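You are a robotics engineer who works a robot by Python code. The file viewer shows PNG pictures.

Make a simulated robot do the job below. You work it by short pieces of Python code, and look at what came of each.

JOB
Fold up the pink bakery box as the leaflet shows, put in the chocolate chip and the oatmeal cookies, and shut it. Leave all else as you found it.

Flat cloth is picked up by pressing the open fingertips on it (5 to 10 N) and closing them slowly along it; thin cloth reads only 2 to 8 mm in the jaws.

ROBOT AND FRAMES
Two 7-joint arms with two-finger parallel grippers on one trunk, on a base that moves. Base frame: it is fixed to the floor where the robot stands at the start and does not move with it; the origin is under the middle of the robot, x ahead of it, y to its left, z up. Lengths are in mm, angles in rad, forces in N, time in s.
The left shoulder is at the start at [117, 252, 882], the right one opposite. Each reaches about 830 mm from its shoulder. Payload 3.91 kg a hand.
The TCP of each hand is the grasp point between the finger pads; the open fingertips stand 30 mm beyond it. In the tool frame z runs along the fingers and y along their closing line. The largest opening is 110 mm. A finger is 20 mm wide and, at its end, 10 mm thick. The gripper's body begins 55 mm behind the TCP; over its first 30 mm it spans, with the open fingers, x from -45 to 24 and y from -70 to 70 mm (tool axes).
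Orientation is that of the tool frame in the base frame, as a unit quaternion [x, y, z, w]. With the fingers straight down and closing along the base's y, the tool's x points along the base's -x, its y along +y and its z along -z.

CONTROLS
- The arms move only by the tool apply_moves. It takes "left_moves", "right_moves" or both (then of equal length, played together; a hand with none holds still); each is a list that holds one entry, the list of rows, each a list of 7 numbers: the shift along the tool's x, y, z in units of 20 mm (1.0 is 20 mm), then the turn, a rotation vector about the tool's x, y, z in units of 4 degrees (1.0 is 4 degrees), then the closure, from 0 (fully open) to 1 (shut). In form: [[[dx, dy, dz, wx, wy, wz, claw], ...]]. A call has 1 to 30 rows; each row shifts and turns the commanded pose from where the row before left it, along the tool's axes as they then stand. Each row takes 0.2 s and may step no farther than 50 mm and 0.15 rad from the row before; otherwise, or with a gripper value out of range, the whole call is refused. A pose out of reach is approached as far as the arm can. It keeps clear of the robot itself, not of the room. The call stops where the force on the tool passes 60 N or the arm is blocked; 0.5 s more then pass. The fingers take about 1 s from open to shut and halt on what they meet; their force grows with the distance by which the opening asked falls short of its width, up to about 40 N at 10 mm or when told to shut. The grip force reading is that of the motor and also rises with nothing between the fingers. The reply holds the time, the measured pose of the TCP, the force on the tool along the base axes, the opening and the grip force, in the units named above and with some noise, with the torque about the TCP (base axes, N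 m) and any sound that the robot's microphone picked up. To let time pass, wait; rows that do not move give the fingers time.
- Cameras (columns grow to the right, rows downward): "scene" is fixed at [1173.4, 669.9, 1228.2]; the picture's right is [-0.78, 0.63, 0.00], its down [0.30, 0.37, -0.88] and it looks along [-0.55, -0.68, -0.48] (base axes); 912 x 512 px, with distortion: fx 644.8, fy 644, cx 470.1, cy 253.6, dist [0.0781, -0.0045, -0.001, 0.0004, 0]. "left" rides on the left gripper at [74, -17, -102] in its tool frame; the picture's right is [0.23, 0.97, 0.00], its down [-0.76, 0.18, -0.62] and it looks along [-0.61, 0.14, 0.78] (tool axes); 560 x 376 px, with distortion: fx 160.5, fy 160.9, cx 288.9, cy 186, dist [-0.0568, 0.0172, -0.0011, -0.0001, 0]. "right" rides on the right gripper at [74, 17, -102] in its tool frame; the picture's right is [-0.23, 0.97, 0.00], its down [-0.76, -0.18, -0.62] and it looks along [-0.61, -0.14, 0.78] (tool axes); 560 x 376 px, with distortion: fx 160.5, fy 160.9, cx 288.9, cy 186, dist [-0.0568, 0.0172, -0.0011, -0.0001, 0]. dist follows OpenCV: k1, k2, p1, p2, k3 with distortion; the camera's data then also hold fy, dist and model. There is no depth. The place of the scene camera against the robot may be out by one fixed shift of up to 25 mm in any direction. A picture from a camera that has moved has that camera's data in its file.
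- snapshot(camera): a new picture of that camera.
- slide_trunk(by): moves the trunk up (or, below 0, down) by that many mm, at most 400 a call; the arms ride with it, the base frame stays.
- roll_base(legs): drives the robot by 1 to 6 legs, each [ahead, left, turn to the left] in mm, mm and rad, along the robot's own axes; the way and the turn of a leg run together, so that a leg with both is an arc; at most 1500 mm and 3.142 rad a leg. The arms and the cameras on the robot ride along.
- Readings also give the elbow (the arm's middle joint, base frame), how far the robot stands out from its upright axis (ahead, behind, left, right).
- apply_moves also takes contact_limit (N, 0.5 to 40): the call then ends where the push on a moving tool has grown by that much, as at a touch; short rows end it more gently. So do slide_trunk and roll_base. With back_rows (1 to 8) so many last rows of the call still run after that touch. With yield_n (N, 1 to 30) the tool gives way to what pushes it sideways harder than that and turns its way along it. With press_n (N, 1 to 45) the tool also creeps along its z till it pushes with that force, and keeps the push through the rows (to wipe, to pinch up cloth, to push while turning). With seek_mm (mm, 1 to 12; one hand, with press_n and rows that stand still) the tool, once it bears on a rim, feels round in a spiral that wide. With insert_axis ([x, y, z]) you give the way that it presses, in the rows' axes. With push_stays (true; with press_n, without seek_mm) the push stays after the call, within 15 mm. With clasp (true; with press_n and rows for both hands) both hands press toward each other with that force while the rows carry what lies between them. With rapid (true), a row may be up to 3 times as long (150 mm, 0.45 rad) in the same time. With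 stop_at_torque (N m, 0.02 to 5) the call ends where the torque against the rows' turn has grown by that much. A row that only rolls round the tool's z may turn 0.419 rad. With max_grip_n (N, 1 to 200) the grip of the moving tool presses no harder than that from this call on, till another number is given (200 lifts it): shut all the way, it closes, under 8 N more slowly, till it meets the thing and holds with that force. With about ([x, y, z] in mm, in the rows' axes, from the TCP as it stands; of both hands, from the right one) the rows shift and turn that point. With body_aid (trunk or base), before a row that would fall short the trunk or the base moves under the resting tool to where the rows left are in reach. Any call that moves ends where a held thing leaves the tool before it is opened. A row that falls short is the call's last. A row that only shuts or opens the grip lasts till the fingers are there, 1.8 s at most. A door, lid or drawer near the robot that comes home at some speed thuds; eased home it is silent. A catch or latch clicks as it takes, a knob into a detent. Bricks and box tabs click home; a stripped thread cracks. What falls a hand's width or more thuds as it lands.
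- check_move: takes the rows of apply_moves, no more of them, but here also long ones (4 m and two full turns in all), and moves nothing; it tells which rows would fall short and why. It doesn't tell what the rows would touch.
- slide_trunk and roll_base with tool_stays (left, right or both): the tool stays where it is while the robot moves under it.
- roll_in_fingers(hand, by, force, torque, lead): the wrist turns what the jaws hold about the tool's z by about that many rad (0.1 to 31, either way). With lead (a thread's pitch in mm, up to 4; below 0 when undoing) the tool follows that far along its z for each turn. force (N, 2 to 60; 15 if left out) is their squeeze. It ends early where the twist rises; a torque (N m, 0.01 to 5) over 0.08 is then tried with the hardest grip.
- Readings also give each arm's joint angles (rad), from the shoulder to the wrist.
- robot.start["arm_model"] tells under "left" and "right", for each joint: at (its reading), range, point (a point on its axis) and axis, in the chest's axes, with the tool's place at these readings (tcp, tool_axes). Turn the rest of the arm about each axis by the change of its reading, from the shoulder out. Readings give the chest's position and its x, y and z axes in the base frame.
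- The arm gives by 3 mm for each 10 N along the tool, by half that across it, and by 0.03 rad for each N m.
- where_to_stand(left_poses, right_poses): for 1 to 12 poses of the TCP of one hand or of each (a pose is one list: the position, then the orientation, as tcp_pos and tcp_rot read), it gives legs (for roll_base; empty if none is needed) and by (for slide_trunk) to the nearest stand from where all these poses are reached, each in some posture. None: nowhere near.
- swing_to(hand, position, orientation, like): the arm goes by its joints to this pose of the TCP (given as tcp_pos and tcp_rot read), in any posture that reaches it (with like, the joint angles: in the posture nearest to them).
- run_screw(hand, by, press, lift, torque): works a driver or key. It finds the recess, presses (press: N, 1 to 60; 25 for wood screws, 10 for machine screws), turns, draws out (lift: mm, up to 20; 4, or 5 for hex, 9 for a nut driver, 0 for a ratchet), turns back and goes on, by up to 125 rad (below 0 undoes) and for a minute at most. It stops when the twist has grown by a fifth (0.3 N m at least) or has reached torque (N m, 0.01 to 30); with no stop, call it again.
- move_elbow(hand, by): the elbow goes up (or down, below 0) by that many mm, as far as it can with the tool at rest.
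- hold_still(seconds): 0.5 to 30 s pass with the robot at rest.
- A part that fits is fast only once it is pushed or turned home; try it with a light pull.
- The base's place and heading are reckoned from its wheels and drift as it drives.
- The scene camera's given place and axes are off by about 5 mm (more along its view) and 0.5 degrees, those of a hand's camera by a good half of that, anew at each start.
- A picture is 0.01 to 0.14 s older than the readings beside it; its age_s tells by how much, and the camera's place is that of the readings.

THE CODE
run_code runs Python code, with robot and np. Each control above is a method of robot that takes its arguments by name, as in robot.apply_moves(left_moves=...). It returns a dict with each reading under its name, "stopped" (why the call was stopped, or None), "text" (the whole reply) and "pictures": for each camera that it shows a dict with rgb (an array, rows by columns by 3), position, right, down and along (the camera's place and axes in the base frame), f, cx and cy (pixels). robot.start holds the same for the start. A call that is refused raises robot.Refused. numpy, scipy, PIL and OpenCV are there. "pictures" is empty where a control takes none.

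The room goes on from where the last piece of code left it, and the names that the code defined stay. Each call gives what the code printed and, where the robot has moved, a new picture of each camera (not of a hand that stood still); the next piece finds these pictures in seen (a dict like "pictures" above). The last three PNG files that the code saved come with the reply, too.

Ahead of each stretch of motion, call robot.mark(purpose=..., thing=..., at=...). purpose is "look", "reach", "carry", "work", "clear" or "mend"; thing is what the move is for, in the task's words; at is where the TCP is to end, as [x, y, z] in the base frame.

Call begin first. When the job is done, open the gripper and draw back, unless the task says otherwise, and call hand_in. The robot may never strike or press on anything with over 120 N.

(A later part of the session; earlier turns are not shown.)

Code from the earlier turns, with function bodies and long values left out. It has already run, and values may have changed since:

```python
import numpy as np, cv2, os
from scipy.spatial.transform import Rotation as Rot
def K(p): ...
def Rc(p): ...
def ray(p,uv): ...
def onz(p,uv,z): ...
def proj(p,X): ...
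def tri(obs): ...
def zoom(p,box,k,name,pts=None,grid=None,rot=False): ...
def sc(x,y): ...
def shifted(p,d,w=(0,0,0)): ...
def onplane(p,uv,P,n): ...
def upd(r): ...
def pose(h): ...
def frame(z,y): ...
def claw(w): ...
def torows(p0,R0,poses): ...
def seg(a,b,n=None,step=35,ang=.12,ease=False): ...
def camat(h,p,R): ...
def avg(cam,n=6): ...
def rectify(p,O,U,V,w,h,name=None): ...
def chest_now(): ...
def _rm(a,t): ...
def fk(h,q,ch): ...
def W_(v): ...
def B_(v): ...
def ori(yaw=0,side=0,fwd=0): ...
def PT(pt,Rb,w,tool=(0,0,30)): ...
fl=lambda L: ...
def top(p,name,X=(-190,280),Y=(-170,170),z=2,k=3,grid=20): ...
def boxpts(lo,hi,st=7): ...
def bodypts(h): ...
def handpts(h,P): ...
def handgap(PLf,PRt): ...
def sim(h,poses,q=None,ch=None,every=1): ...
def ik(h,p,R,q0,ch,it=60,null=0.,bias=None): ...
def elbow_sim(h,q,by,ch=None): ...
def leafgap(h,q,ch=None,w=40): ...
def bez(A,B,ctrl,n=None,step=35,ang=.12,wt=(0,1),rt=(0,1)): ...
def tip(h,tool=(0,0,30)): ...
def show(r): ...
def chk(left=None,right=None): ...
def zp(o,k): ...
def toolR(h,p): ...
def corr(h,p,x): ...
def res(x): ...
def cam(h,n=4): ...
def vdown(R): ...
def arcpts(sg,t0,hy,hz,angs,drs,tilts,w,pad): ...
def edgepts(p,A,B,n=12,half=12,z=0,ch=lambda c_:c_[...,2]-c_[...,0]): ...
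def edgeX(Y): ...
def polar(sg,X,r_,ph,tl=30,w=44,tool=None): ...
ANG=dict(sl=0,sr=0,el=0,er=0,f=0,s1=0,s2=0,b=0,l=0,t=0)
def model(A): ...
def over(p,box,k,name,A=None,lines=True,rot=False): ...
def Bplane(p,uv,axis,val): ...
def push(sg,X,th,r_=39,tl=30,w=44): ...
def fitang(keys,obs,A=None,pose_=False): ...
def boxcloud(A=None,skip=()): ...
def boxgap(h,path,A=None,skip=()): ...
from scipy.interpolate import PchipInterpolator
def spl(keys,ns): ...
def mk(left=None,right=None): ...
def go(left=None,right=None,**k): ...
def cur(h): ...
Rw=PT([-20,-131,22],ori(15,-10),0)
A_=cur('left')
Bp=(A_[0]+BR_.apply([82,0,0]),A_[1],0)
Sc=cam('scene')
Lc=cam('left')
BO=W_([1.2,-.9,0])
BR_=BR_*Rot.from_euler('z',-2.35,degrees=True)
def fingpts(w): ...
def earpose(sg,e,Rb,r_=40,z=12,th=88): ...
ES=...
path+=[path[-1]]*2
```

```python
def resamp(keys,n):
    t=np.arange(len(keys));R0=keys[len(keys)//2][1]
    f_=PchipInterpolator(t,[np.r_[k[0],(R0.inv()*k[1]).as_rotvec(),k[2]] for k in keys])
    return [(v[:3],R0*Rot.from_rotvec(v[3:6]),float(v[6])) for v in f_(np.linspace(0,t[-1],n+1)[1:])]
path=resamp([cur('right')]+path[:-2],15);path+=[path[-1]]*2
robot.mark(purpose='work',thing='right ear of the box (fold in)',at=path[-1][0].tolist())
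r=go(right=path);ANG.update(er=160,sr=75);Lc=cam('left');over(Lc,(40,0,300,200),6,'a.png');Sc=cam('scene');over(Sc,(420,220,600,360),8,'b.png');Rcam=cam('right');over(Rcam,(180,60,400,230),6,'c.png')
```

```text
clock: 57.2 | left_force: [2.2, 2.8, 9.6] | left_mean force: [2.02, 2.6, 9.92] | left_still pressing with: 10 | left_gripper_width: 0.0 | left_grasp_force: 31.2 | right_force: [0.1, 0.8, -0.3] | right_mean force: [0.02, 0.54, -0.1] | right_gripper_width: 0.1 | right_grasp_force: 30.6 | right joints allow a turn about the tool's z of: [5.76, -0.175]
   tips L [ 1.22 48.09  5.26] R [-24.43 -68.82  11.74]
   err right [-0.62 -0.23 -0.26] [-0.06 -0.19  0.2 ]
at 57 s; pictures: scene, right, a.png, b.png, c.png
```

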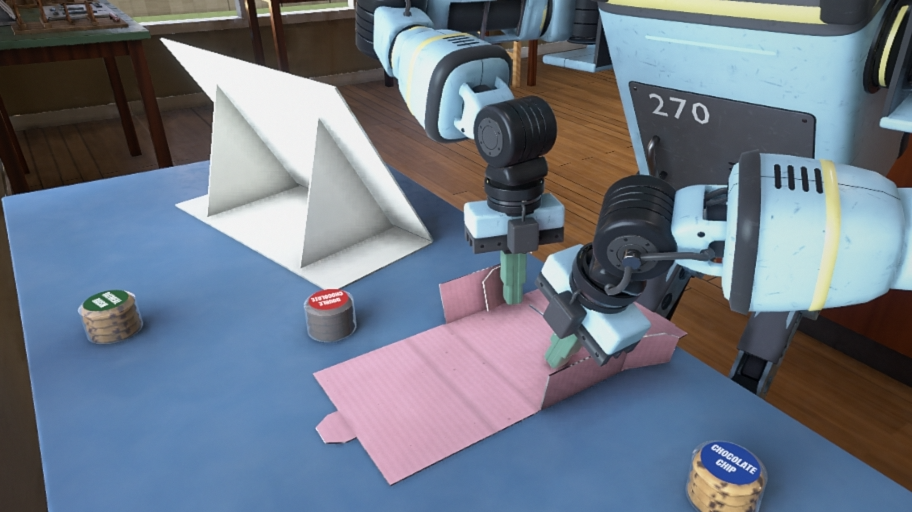

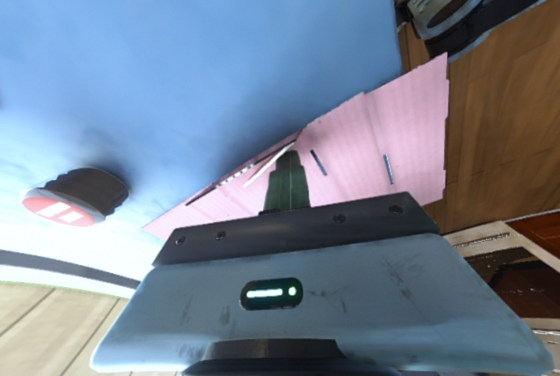

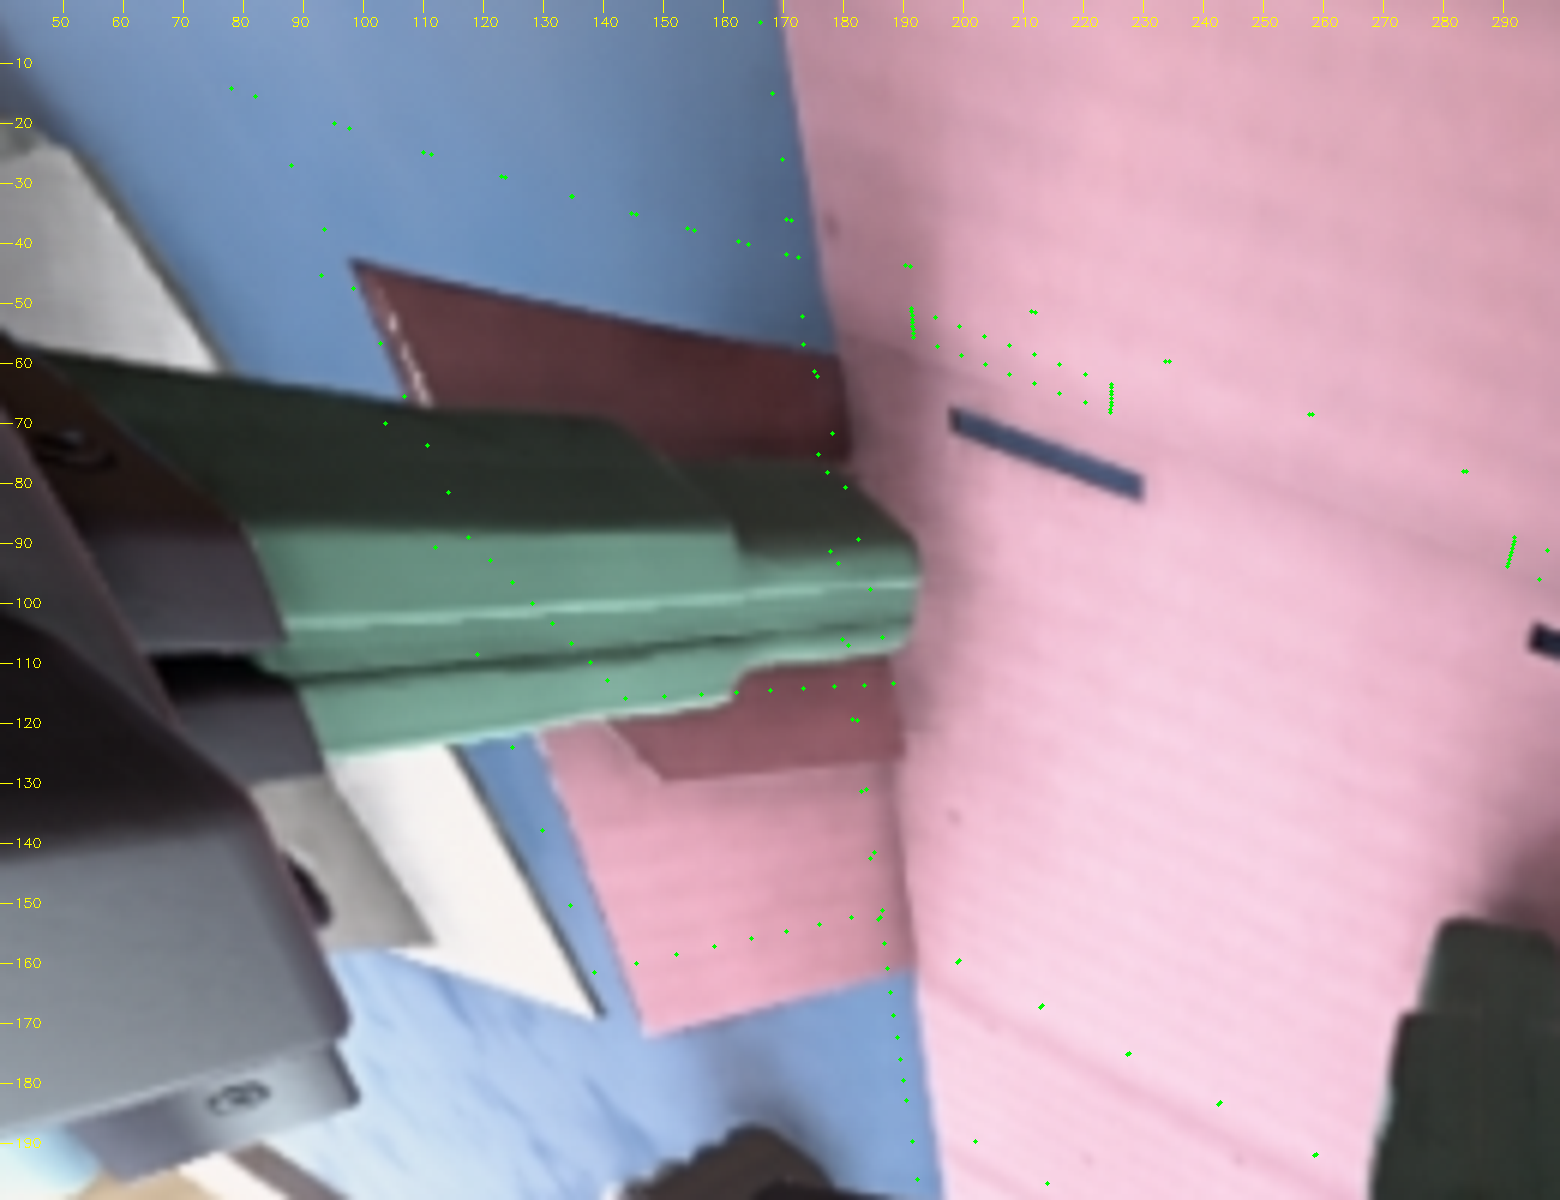

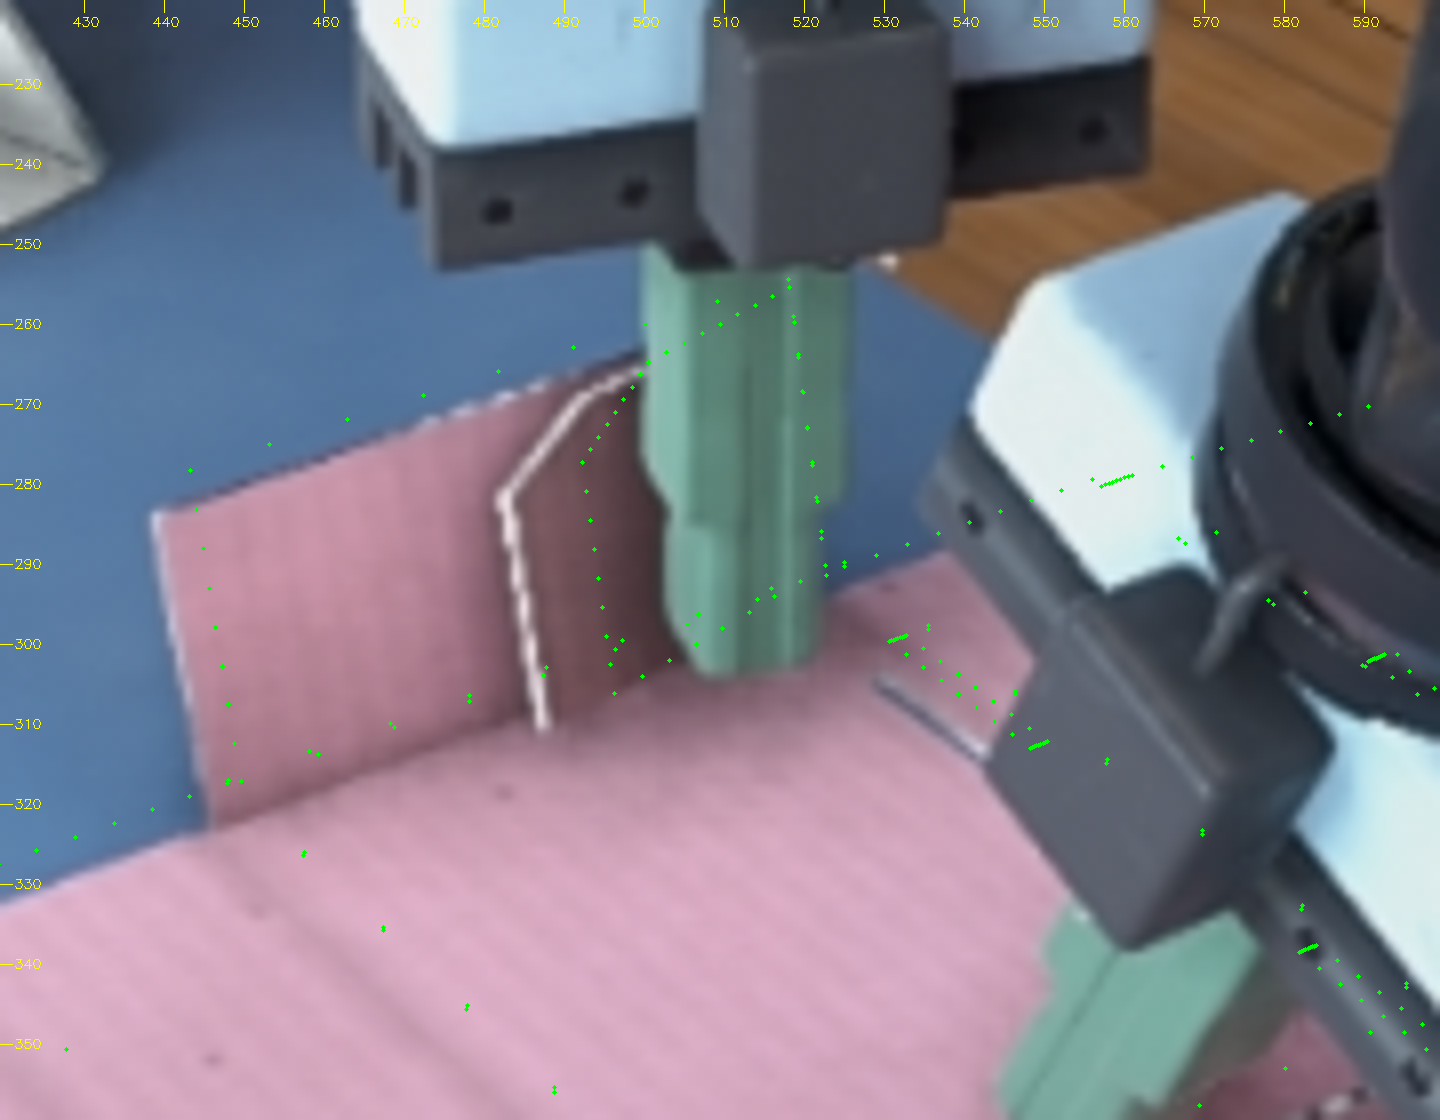

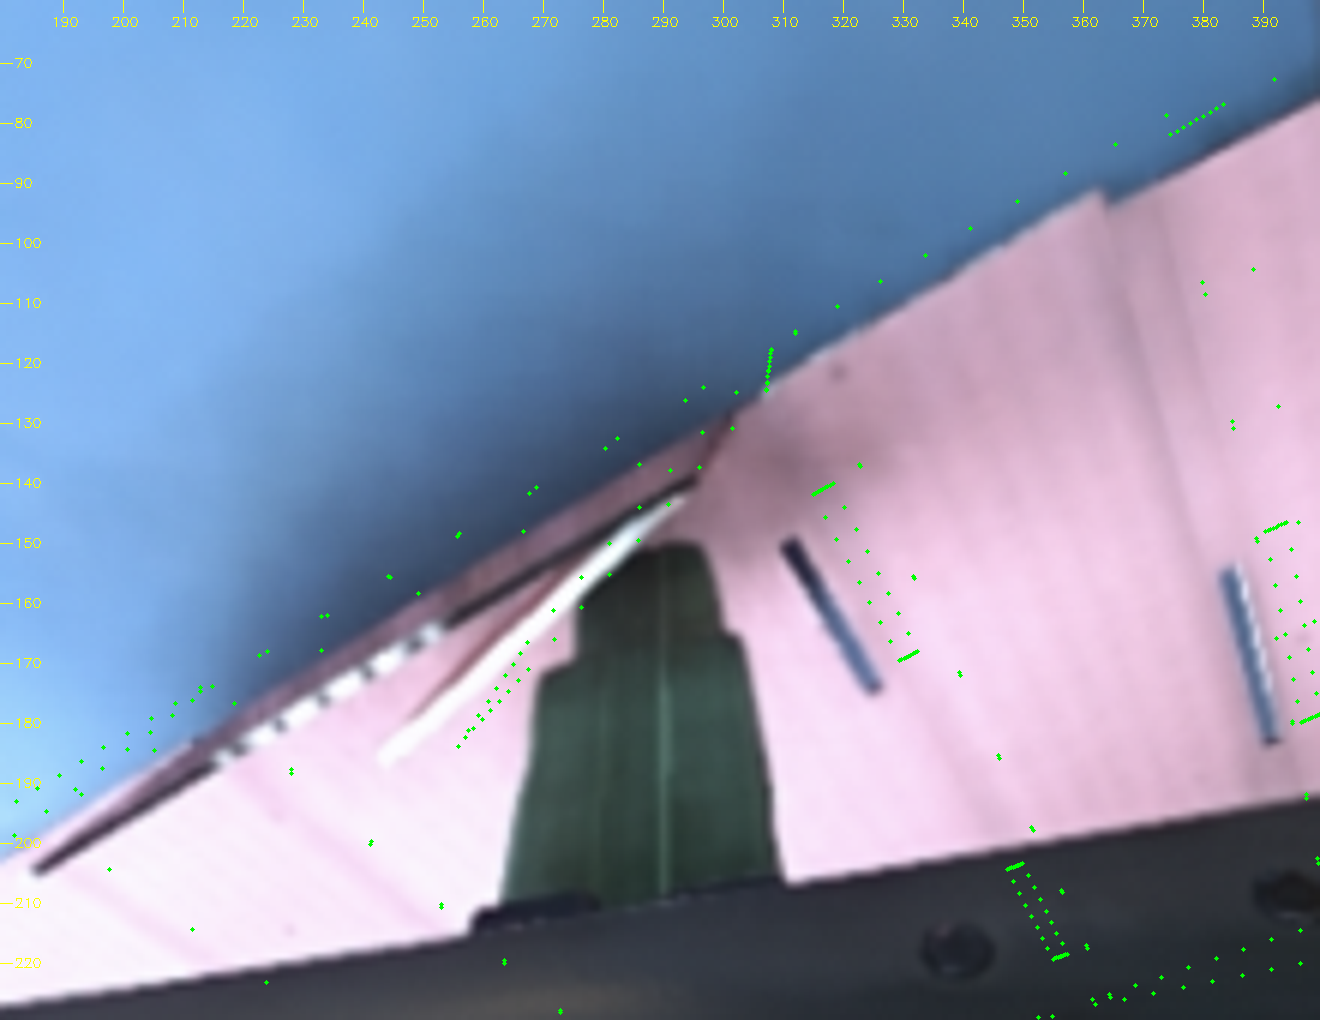

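```python
za,zb,zc=zp((40,0),6),zp((420,220),8),zp((180,60),6)
x=fitang(['sr','er'],[(Lc,'slotr',0,za(949,405)),(Lc,'slotr',2,za(1143,503)),(Lc,'sr',2,za(645,1037)),(Lc,'sr',3,za(349,257)),(Lc,'er',3,za(664,780)),(Sc,'sr',2,zb(155,512)),(Sc,'er',4,zb(543,730)),(Sc,'er',3,zb(503,495)),(Rcam,'sr',2,zc(33,873)),(Rcam,'f',2,zc(1100,186)),(Sc,'l',1,(391.5,483)),(Sc,'l',2,(313.5,373.5))],pose_=True)
def setpose(x):
    global BO,BR_
    BO=W_([x[-3],x[-2],0]);BR_=BR_*Rot.from_euler('z',x[-1],degrees=True)
setpose(x)
keys=[cur('right')]+[earpose(-1,e,ori(yw,sd),r_,z,th) for e,yw,sd,th,r_,z in[(150,70,-3,78,33,13),(125,69,-5,80,36,15),(98,68,-6,83,38,19),(72,67,-7,84,40,25),(48,66,-7,84,42,34)]]
path=resamp(keys,7);print([round(handgap(cur('left'),p)) for p in path])
robot.mark(purpose='clear',thing='right ear of the box',at=path[-1][0].tolist())
r=go(right=path);ANG.update(er=80,sr=84);Sc=cam('scene');over(Sc,(420,220,620,360),8,'b.png');Rcam=cam('right');over(Rcam,(120,60,400,230),6,'c.png')
```

```text
{'sr': np.float64(73.9), 'er': np.float64(168.6), 'dx': np.float64(7.9), 'dy': np.float64(7.8), 'dyaw': np.float64(1.5)} [-0.  -0.8  0.  -1.1 -0.3 -0.  -1.3 -0.8 -1.2 -1.   0.1  0.3  0.5 -0.5  0.7 -0.2 -2.3  4.  -0.8  1.9 -0.5  1.8 -0.5  0.2]
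[26, 22, 24, 29, 38, 50, 61]
clock: 59.1 | left_force: [3.0, 1.8, 9.2] | left_still pressing with: 10 | left_gripper_width: 0.0 | left_grasp_force: 31.0 | right_force: [0.4, -0.1, -0.3] | right_gripper_width: 0.1 | right_grasp_force: 31.4 | right joints allow a turn about the tool's z of: [5.411, -0.524]
   tips L [-5.59 40.45  5.24] R [-93.29 -72.96  34.44]
   err right [ 0.87 -0.8   0.44] [ 0.01 -0.32  0.08]
at 59 s; pictures: scene, right, b.png, c.png
```

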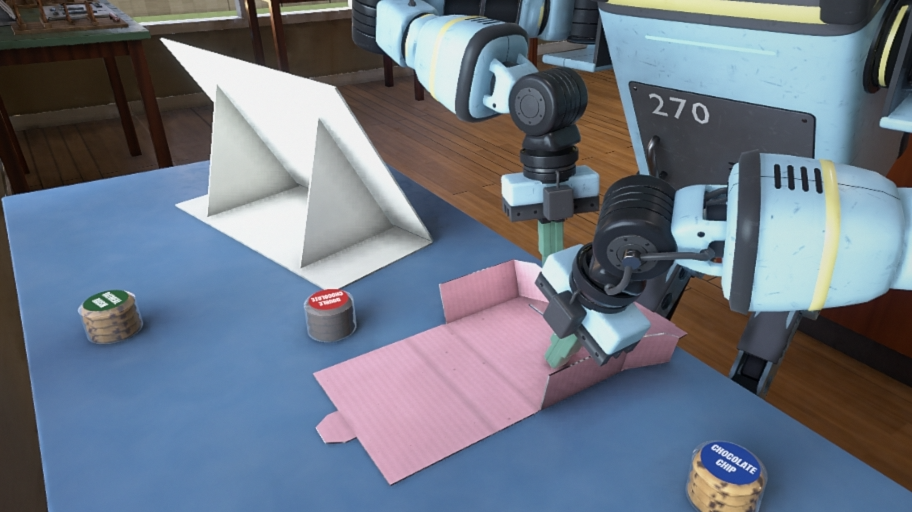

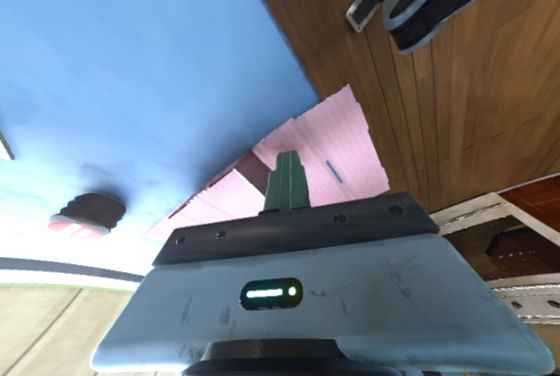

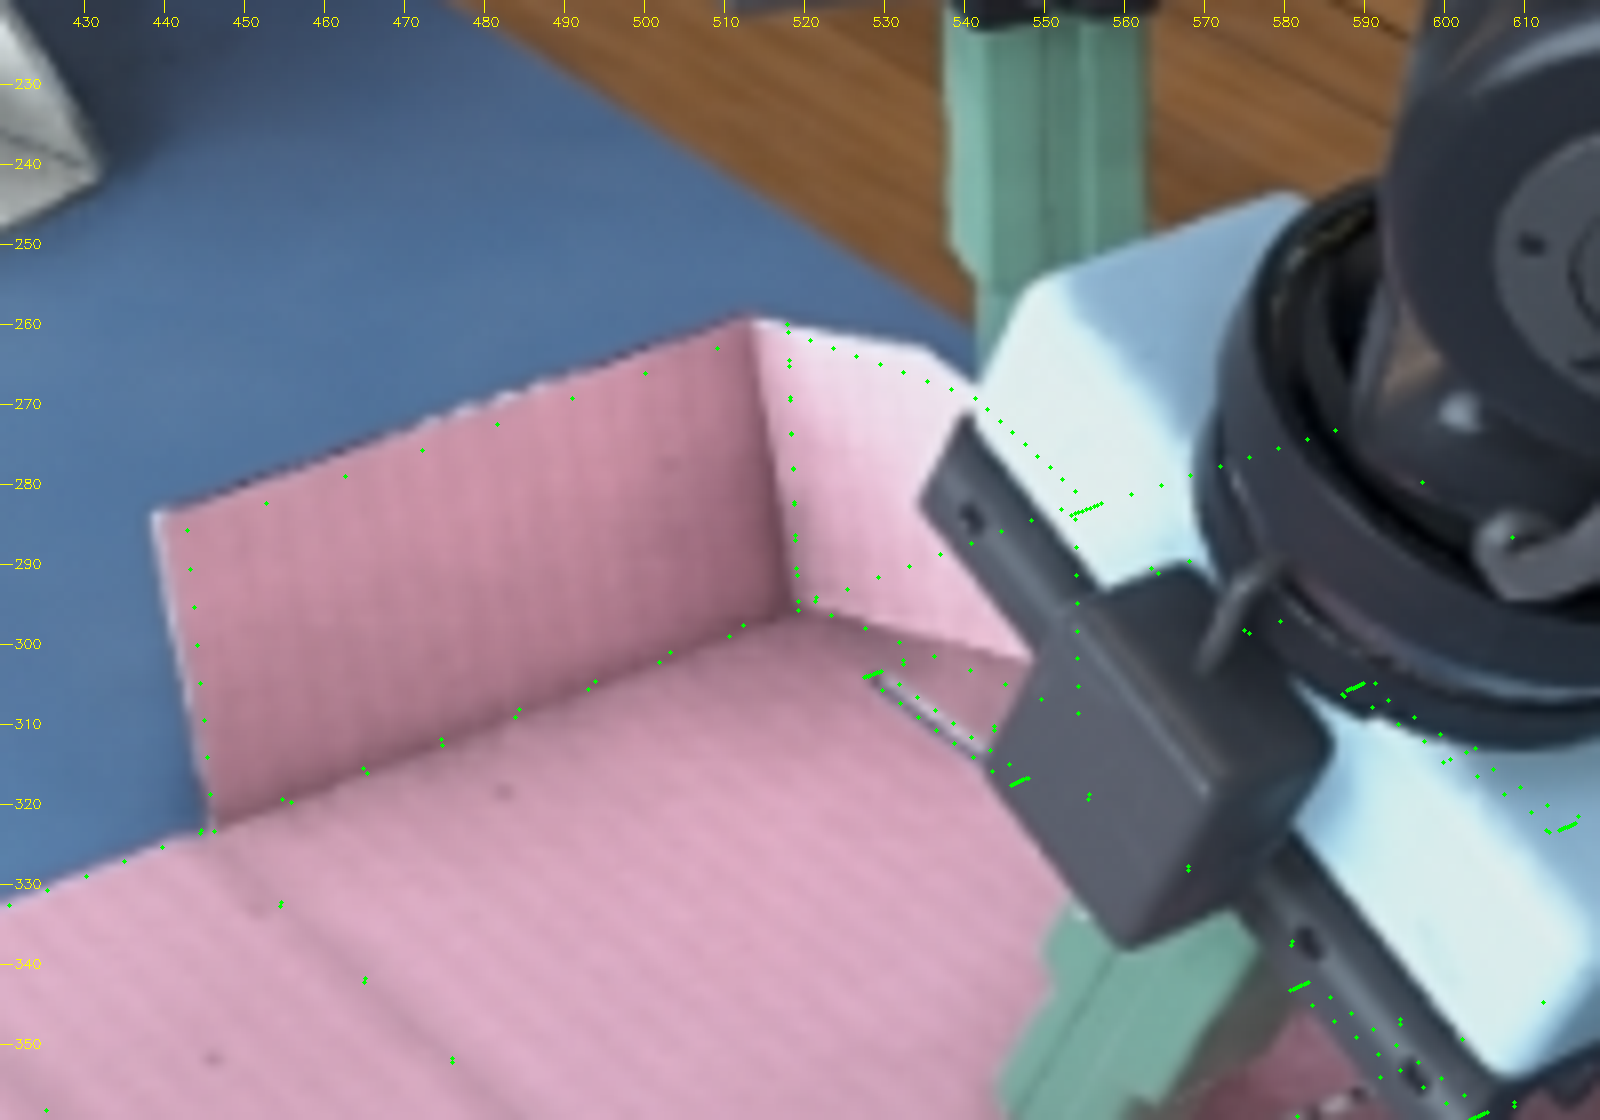

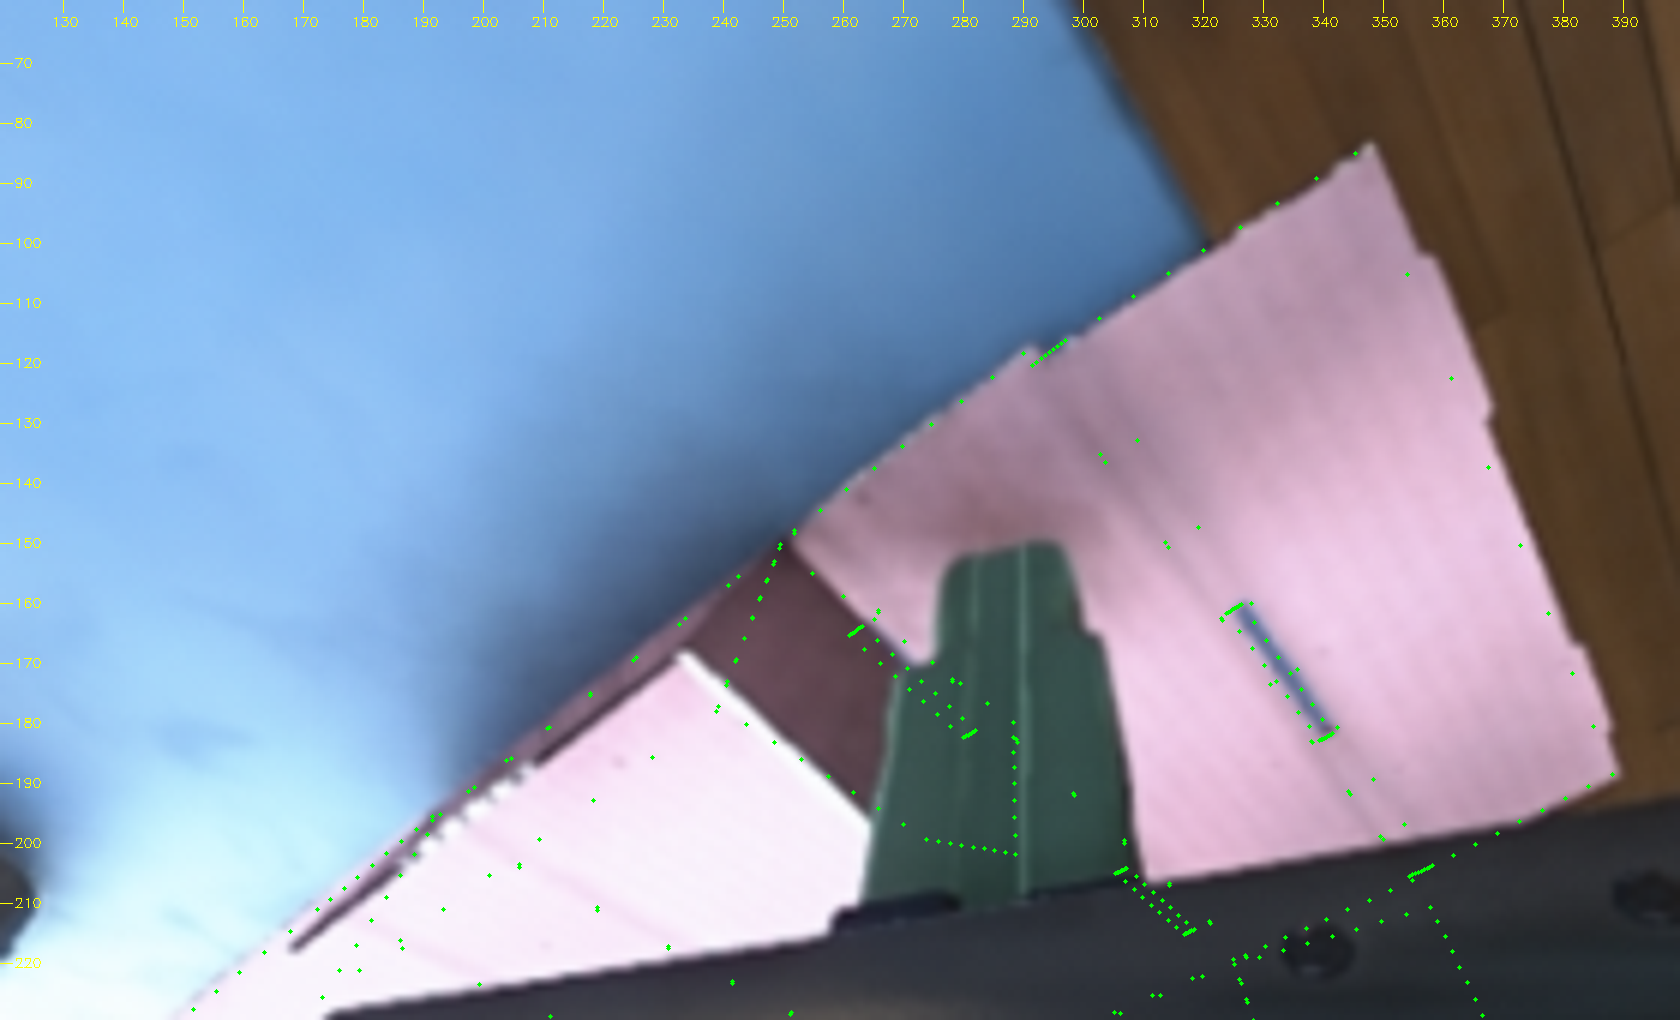

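```python
zb,zc=zp((420,220),8),zp((120,60),6)
x=fitang(['sr','er'],[(Sc,'sr',2,zb(155,512)),(Sc,'sr',3,zb(752,316)),(Sc,'er',2,zb(927,346)),(Rcam,'sr',2,zc(290,950)),(Rcam,'sr',3,zc(681,651))])
ANG.update(sr=x[0],er=x[1]);over(Sc,(520,300,700,420),8,'a.png');Lc=cam('left');over(Lc,(40,0,560,230),3,'b.png')
```

```text
{'sr': np.float64(73.5), 'er': np.float64(82.5)} [ 0.   0.3  0.  -0.7 -0.1 -0.2 -2.2  3.1 -2.4  2.3]
at 59 s; pictures: a.png, b.png
```

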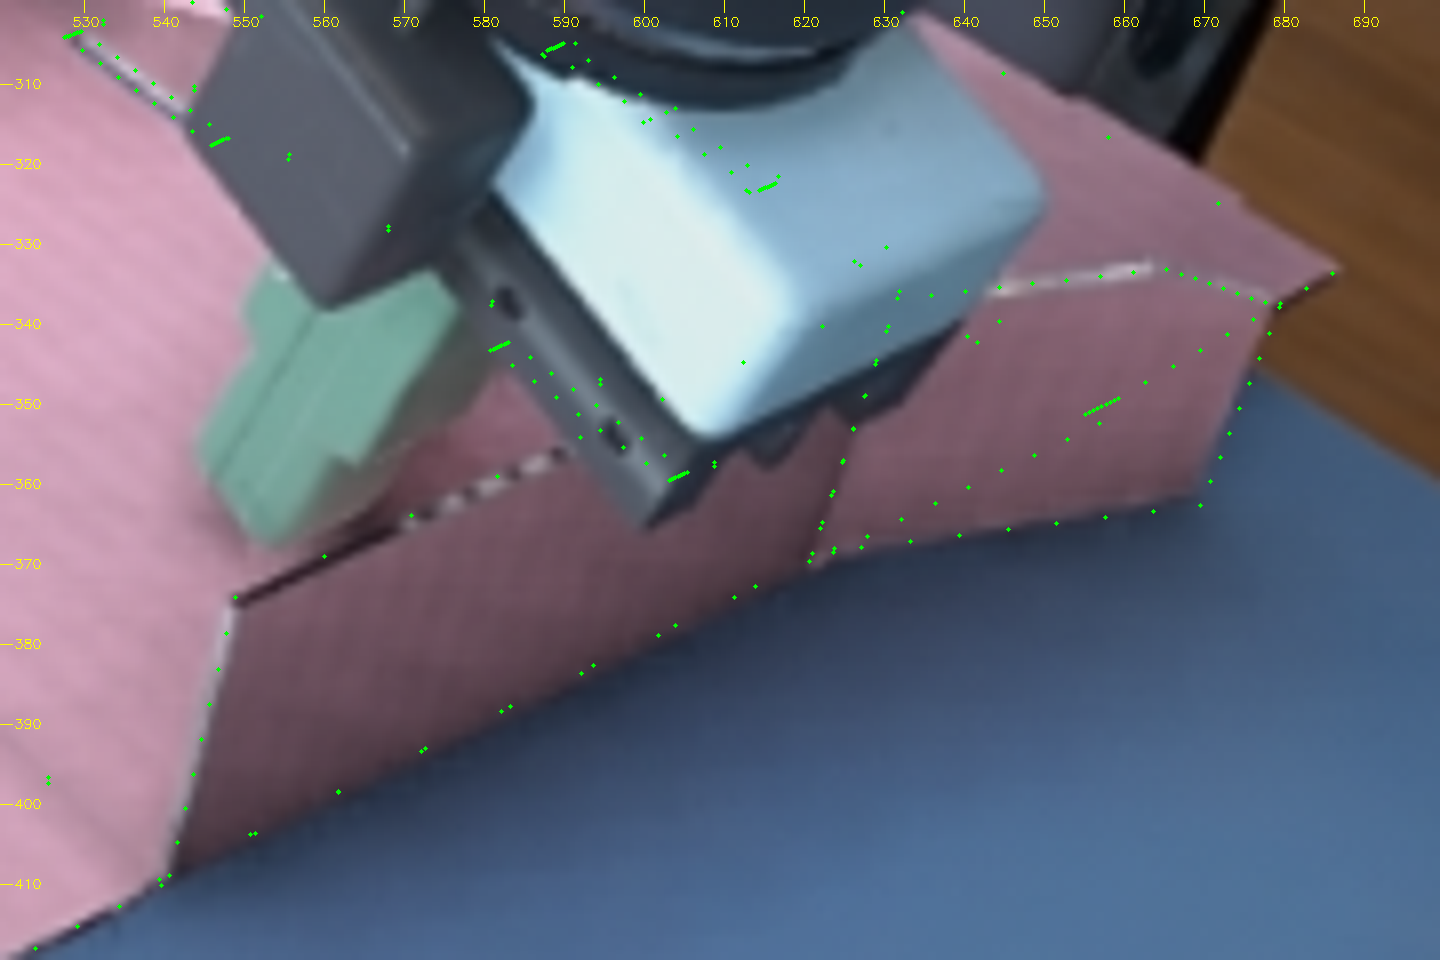

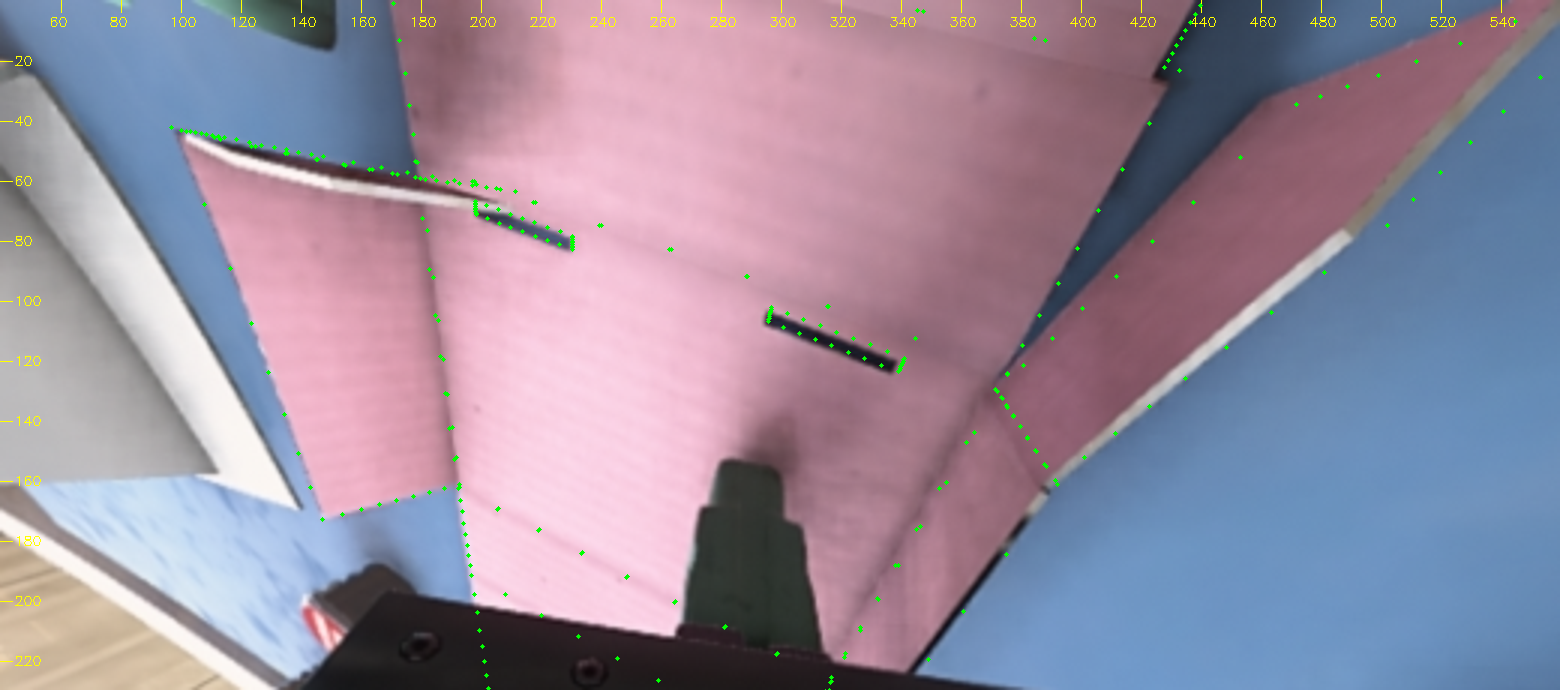

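```python
ANG.update(sl=81,el=-18,er=85);BO=W_([.4,-.5,0])
Rr_=ori(67,-3)
def corner(th,k='r'): return model(dict(ANG,**{'s'+k:th}))['e'+k][2]
print(corner(73.5),corner(89))
keys=[cur('right'),PT([-84,-71,62],ori(67,-5),0),PT(corner(73.5)+[-2,0,5],Rr_,0),PT(corner(80)+[0,0,.3],Rr_,0),PT(corner(89.5)+[0,0,.2],Rr_,0)]
path=spl(keys,[2,2,2,3]);path+=[path[-1]]
Rup=PT([-35,-60,70],ori(64,-6),0)
path+=spl([path[-1],PT(corner(84)+[1,0,8],Rr_,0),Rup],[2,2])
print([round(handgap(cur('left'),p)) for p in path])
if chk(right=path):
    robot.mark(purpose='work',thing='right ear of the box (press level)',at=keys[-1][0].tolist())
    r=go(right=path);ANG.update(sr=84);Sc=cam('scene');over(Sc,(420,220,620,360),8,'a.png');Lc=cam('left');over(Lc,(60,0,300,200),6,'b.png')
```

```text
[-59.4  -67.42  59.63] [-59.4  -52.53  51.32]
[63, 62, 55, 49, 45, 40, 36, 33, 30, 30, 34, 38, 40, 43]
every row is in reach
clock: 62.3 | left_force: [2.2, 0.7, 9.0] | left_still pressing with: 10 | left_gripper_width: 0.0 | left_grasp_force: 31.2 | right_force: [0.1, -0.1, 0.1] | right_gripper_width: 0.1 | right_grasp_force: 30.3 | right joints allow a turn about the tool's z of: [5.585, -0.349]
   tips L [-6.13 40.69  5.26] R [-35.82 -58.54  70.07]
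   err right [-0.79  1.62  0.08] [-0.31  0.04  0.2 ]
at 62 s; pictures: scene, right, a.png, b.png
```

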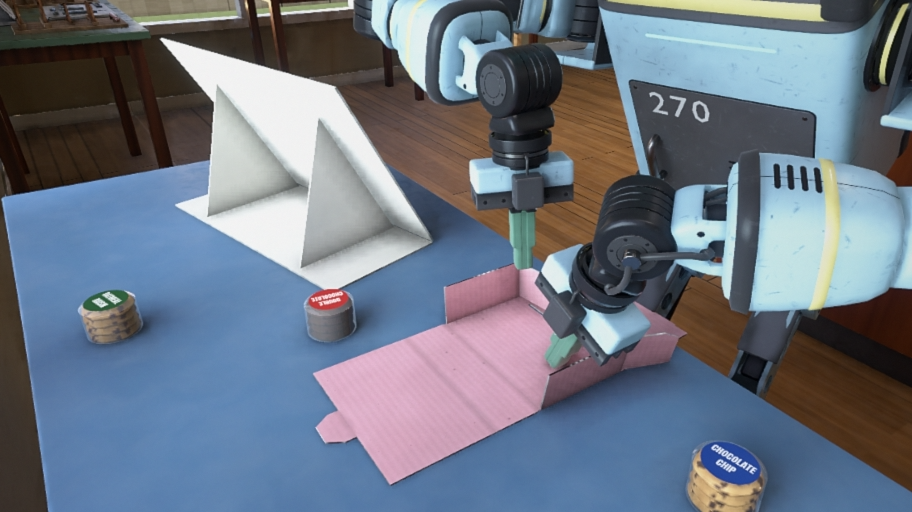

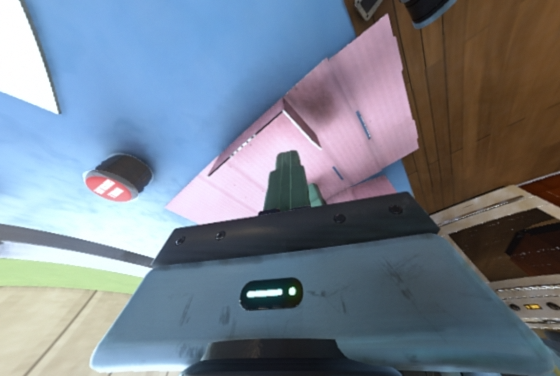

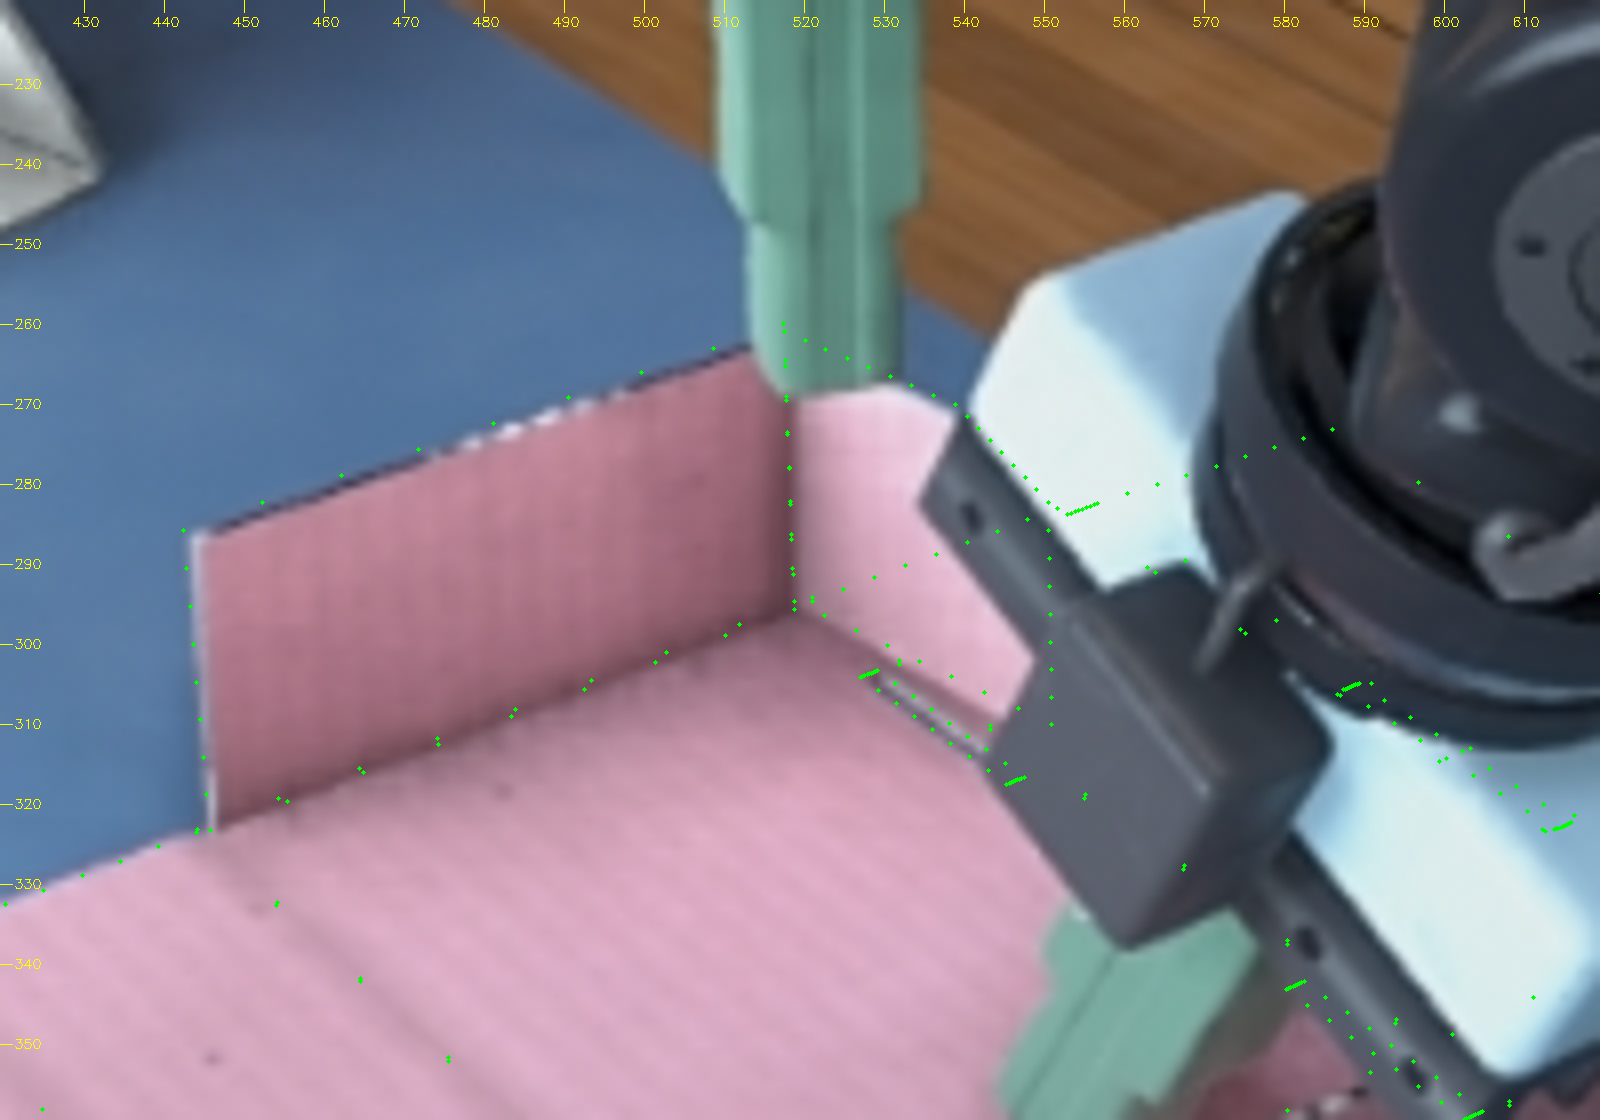

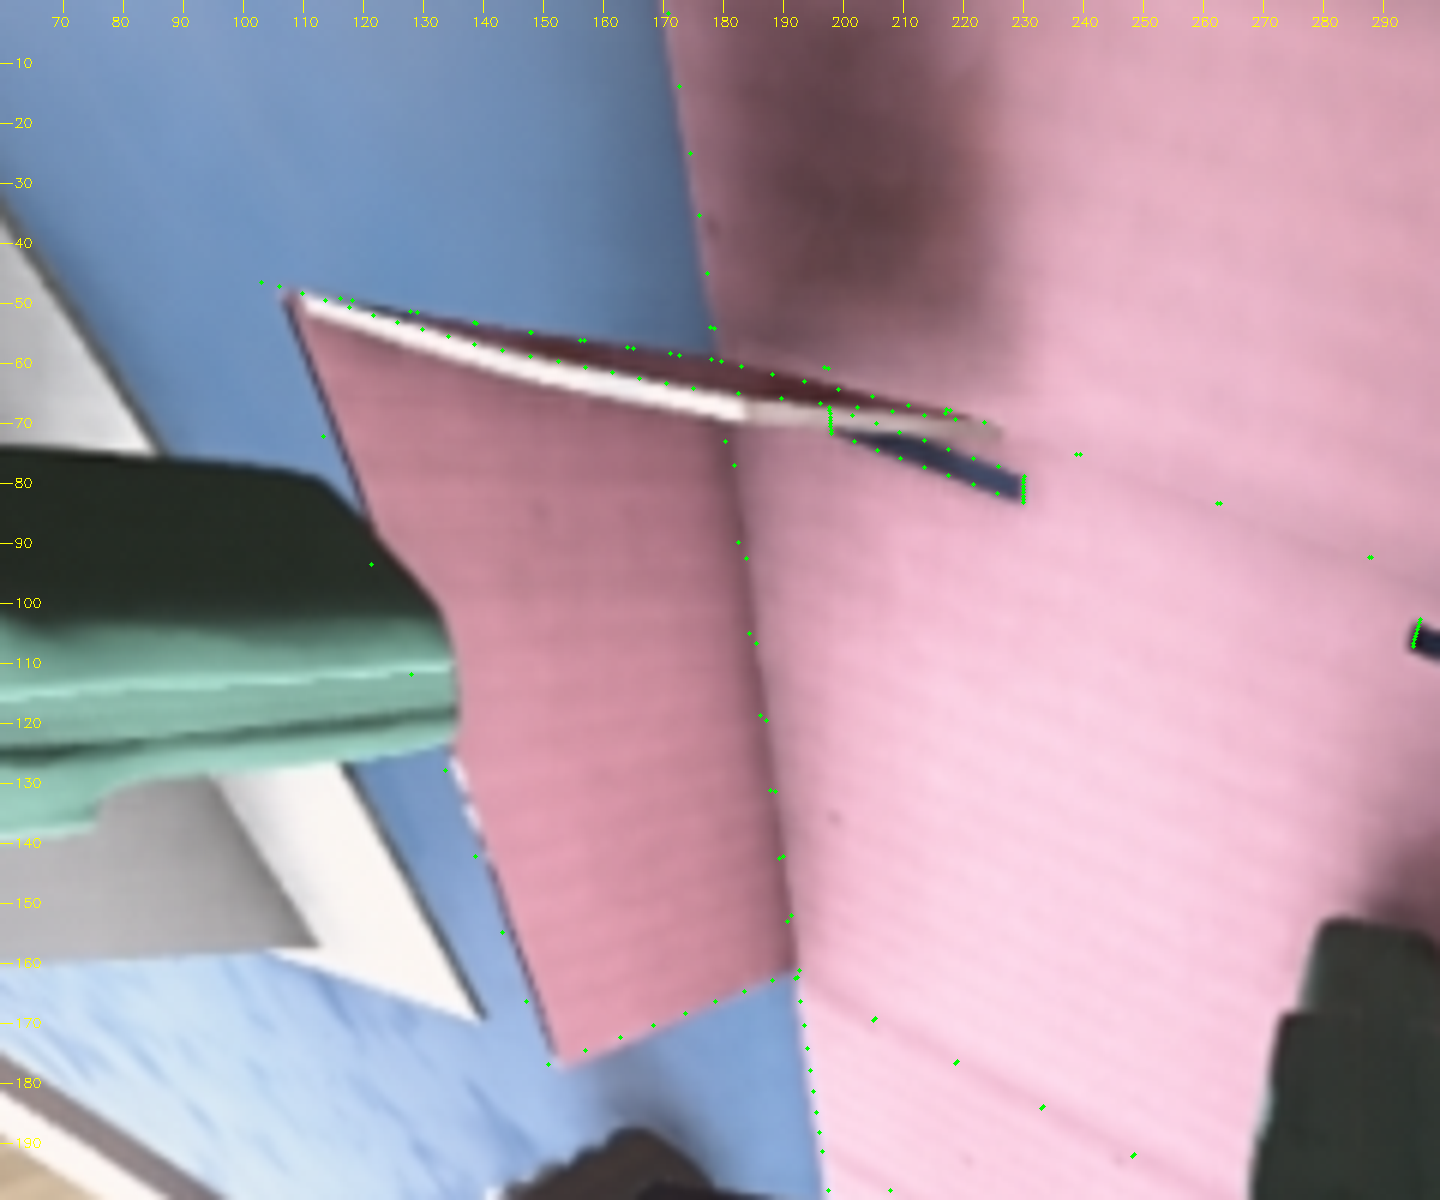

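```python
ANG.update(sr=87,er=87)
HR=PT([28,-58,6],ori(62,-9),0)
pR=spl([cur('right'),PT([5,-60,62],ori(63,-8),0),PT([26,-59,38],ori(62,-9),0),PT([28,-58,14],ori(62,-9),0)],[4,4,3])
Lw=PT([-93,126,12],ori(-58,15),0)
pL=spl([cur('left'),PT([-14,56,48],ori(-8,23),0),PT([-42,96,74],ori(-28,19),0),PT([-80,128,50],ori(-46,16),0),Lw],[3,3,3,2])
print(boxgap('left',pL),boxgap('right',pR),[round(handgap(a_,b_)) for a_,b_ in zip(pL,pR)]);sim('right',pR+[HR],every=20);q=sim('left',pL,every=20)
ES=[(-12,-64,15,0,83),(10,-70,15,2,83),(33,-76,13,6,83),(56,-82,10,10,83),(80,-86,7,12,83),(102,-88,5,12,83),(123,-90,3,11,82),(141,-90,1,9,79),(154,-90,0,8,77),(162,-90,0,8,76)]
keysE=[earpose(1,e,ori(yw,sd,fw),38,11+5*max(0,np.sin(np.radians(e))),th) for e,yw,sd,fw,th in ES]
print([B_(p[0]+p[1].apply([0,0,30])).round().tolist() for p in keysE],[round(handgap(p,HR)) for p in keysE]);sim('left',keysE,q,every=3)
def steps(kw): return {k:(round(max(np.linalg.norm(r_[:3])*20 for r_ in v[0])),round(max(np.linalg.norm(r_[3:6])*np.radians(4) for r_ in v[0]),3)) for k,v in kw.items()}
print(steps(mk(pL,pR)));chk(pL,pR)
```

```text
[15, 23, 22, 20, 14, 20, 21, 17, 9, 6, 4] [25, 24, 22, 21, 20, 19, 19, 16, 14, 13, 10] [40, 39, 37, 46, 53, 68, 90, 114, 129, 129, 128]
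  right 0 [ 2.21  0.44 -1.75  1.85 -1.52  1.3  -2.66] 0.0 elbow [ 638. -151. 1112.] leaf [120.  68. 135.]
  right 11 [ 2.08  0.42 -1.79  1.64 -1.58  1.19 -2.81] 0.0 elbow [ 640. -146. 1072.] leaf [ 98.  21. 114.]
  left 0 [ 1.93  0.55 -1.58  1.67  1.67 -1.16  0.85] 0.0 elbow [ 542.  611. 1033.] leaf [597. 376. 278.]
  left 10 [ 1.94  0.83 -1.62  2.02  1.54 -1.25 -0.04] 0.0 elbow [ 483.  682. 1042.] leaf [615. 451. 394.]
[[-90.0, 114.0, 11.0], [-96.0, 97.0, 12.0], [-95.0, 83.0, 14.0], [-89.0, 69.0, 15.0], [-75.0, 57.0, 16.0], [-60.0, 53.0, 16.0], [-48.0, 53.0, 15.0], [-36.0, 58.0, 14.0], [-28.0, 64.0, 13.0], [-24.0, 69.0, 13.0]] [118, 106, 92, 78, 60, 44, 33, 28, 32, 37]
  left 0 [ 1.94  0.79 -1.62  2.01  1.53 -1.24 -0.12] 0.0 elbow [ 492.  674. 1041.] leaf [615. 439. 383.]
  left 3 [ 1.97  0.67 -1.68  2.14  1.26 -1.25 -0.14] 0.0 elbow [ 519.  645. 1045.] leaf [612. 396. 336.]
  left 6 [ 2.02  0.5  -1.71  1.97  1.26 -1.33 -0.26] 0.0 elbow [ 553.  598. 1056.] leaf [591. 342. 297.]
  left 9 [ 2.04  0.47 -1.71  1.84  1.33 -1.37 -0.37] 0.0 elbow [ 559.  588. 1059.] leaf [584. 333. 297.]
{'left_moves': (23, np.float64(0.131)), 'right_moves': (12, np.float64(0.011))}
every row is in reach
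at 62 s; pictures: scene
```

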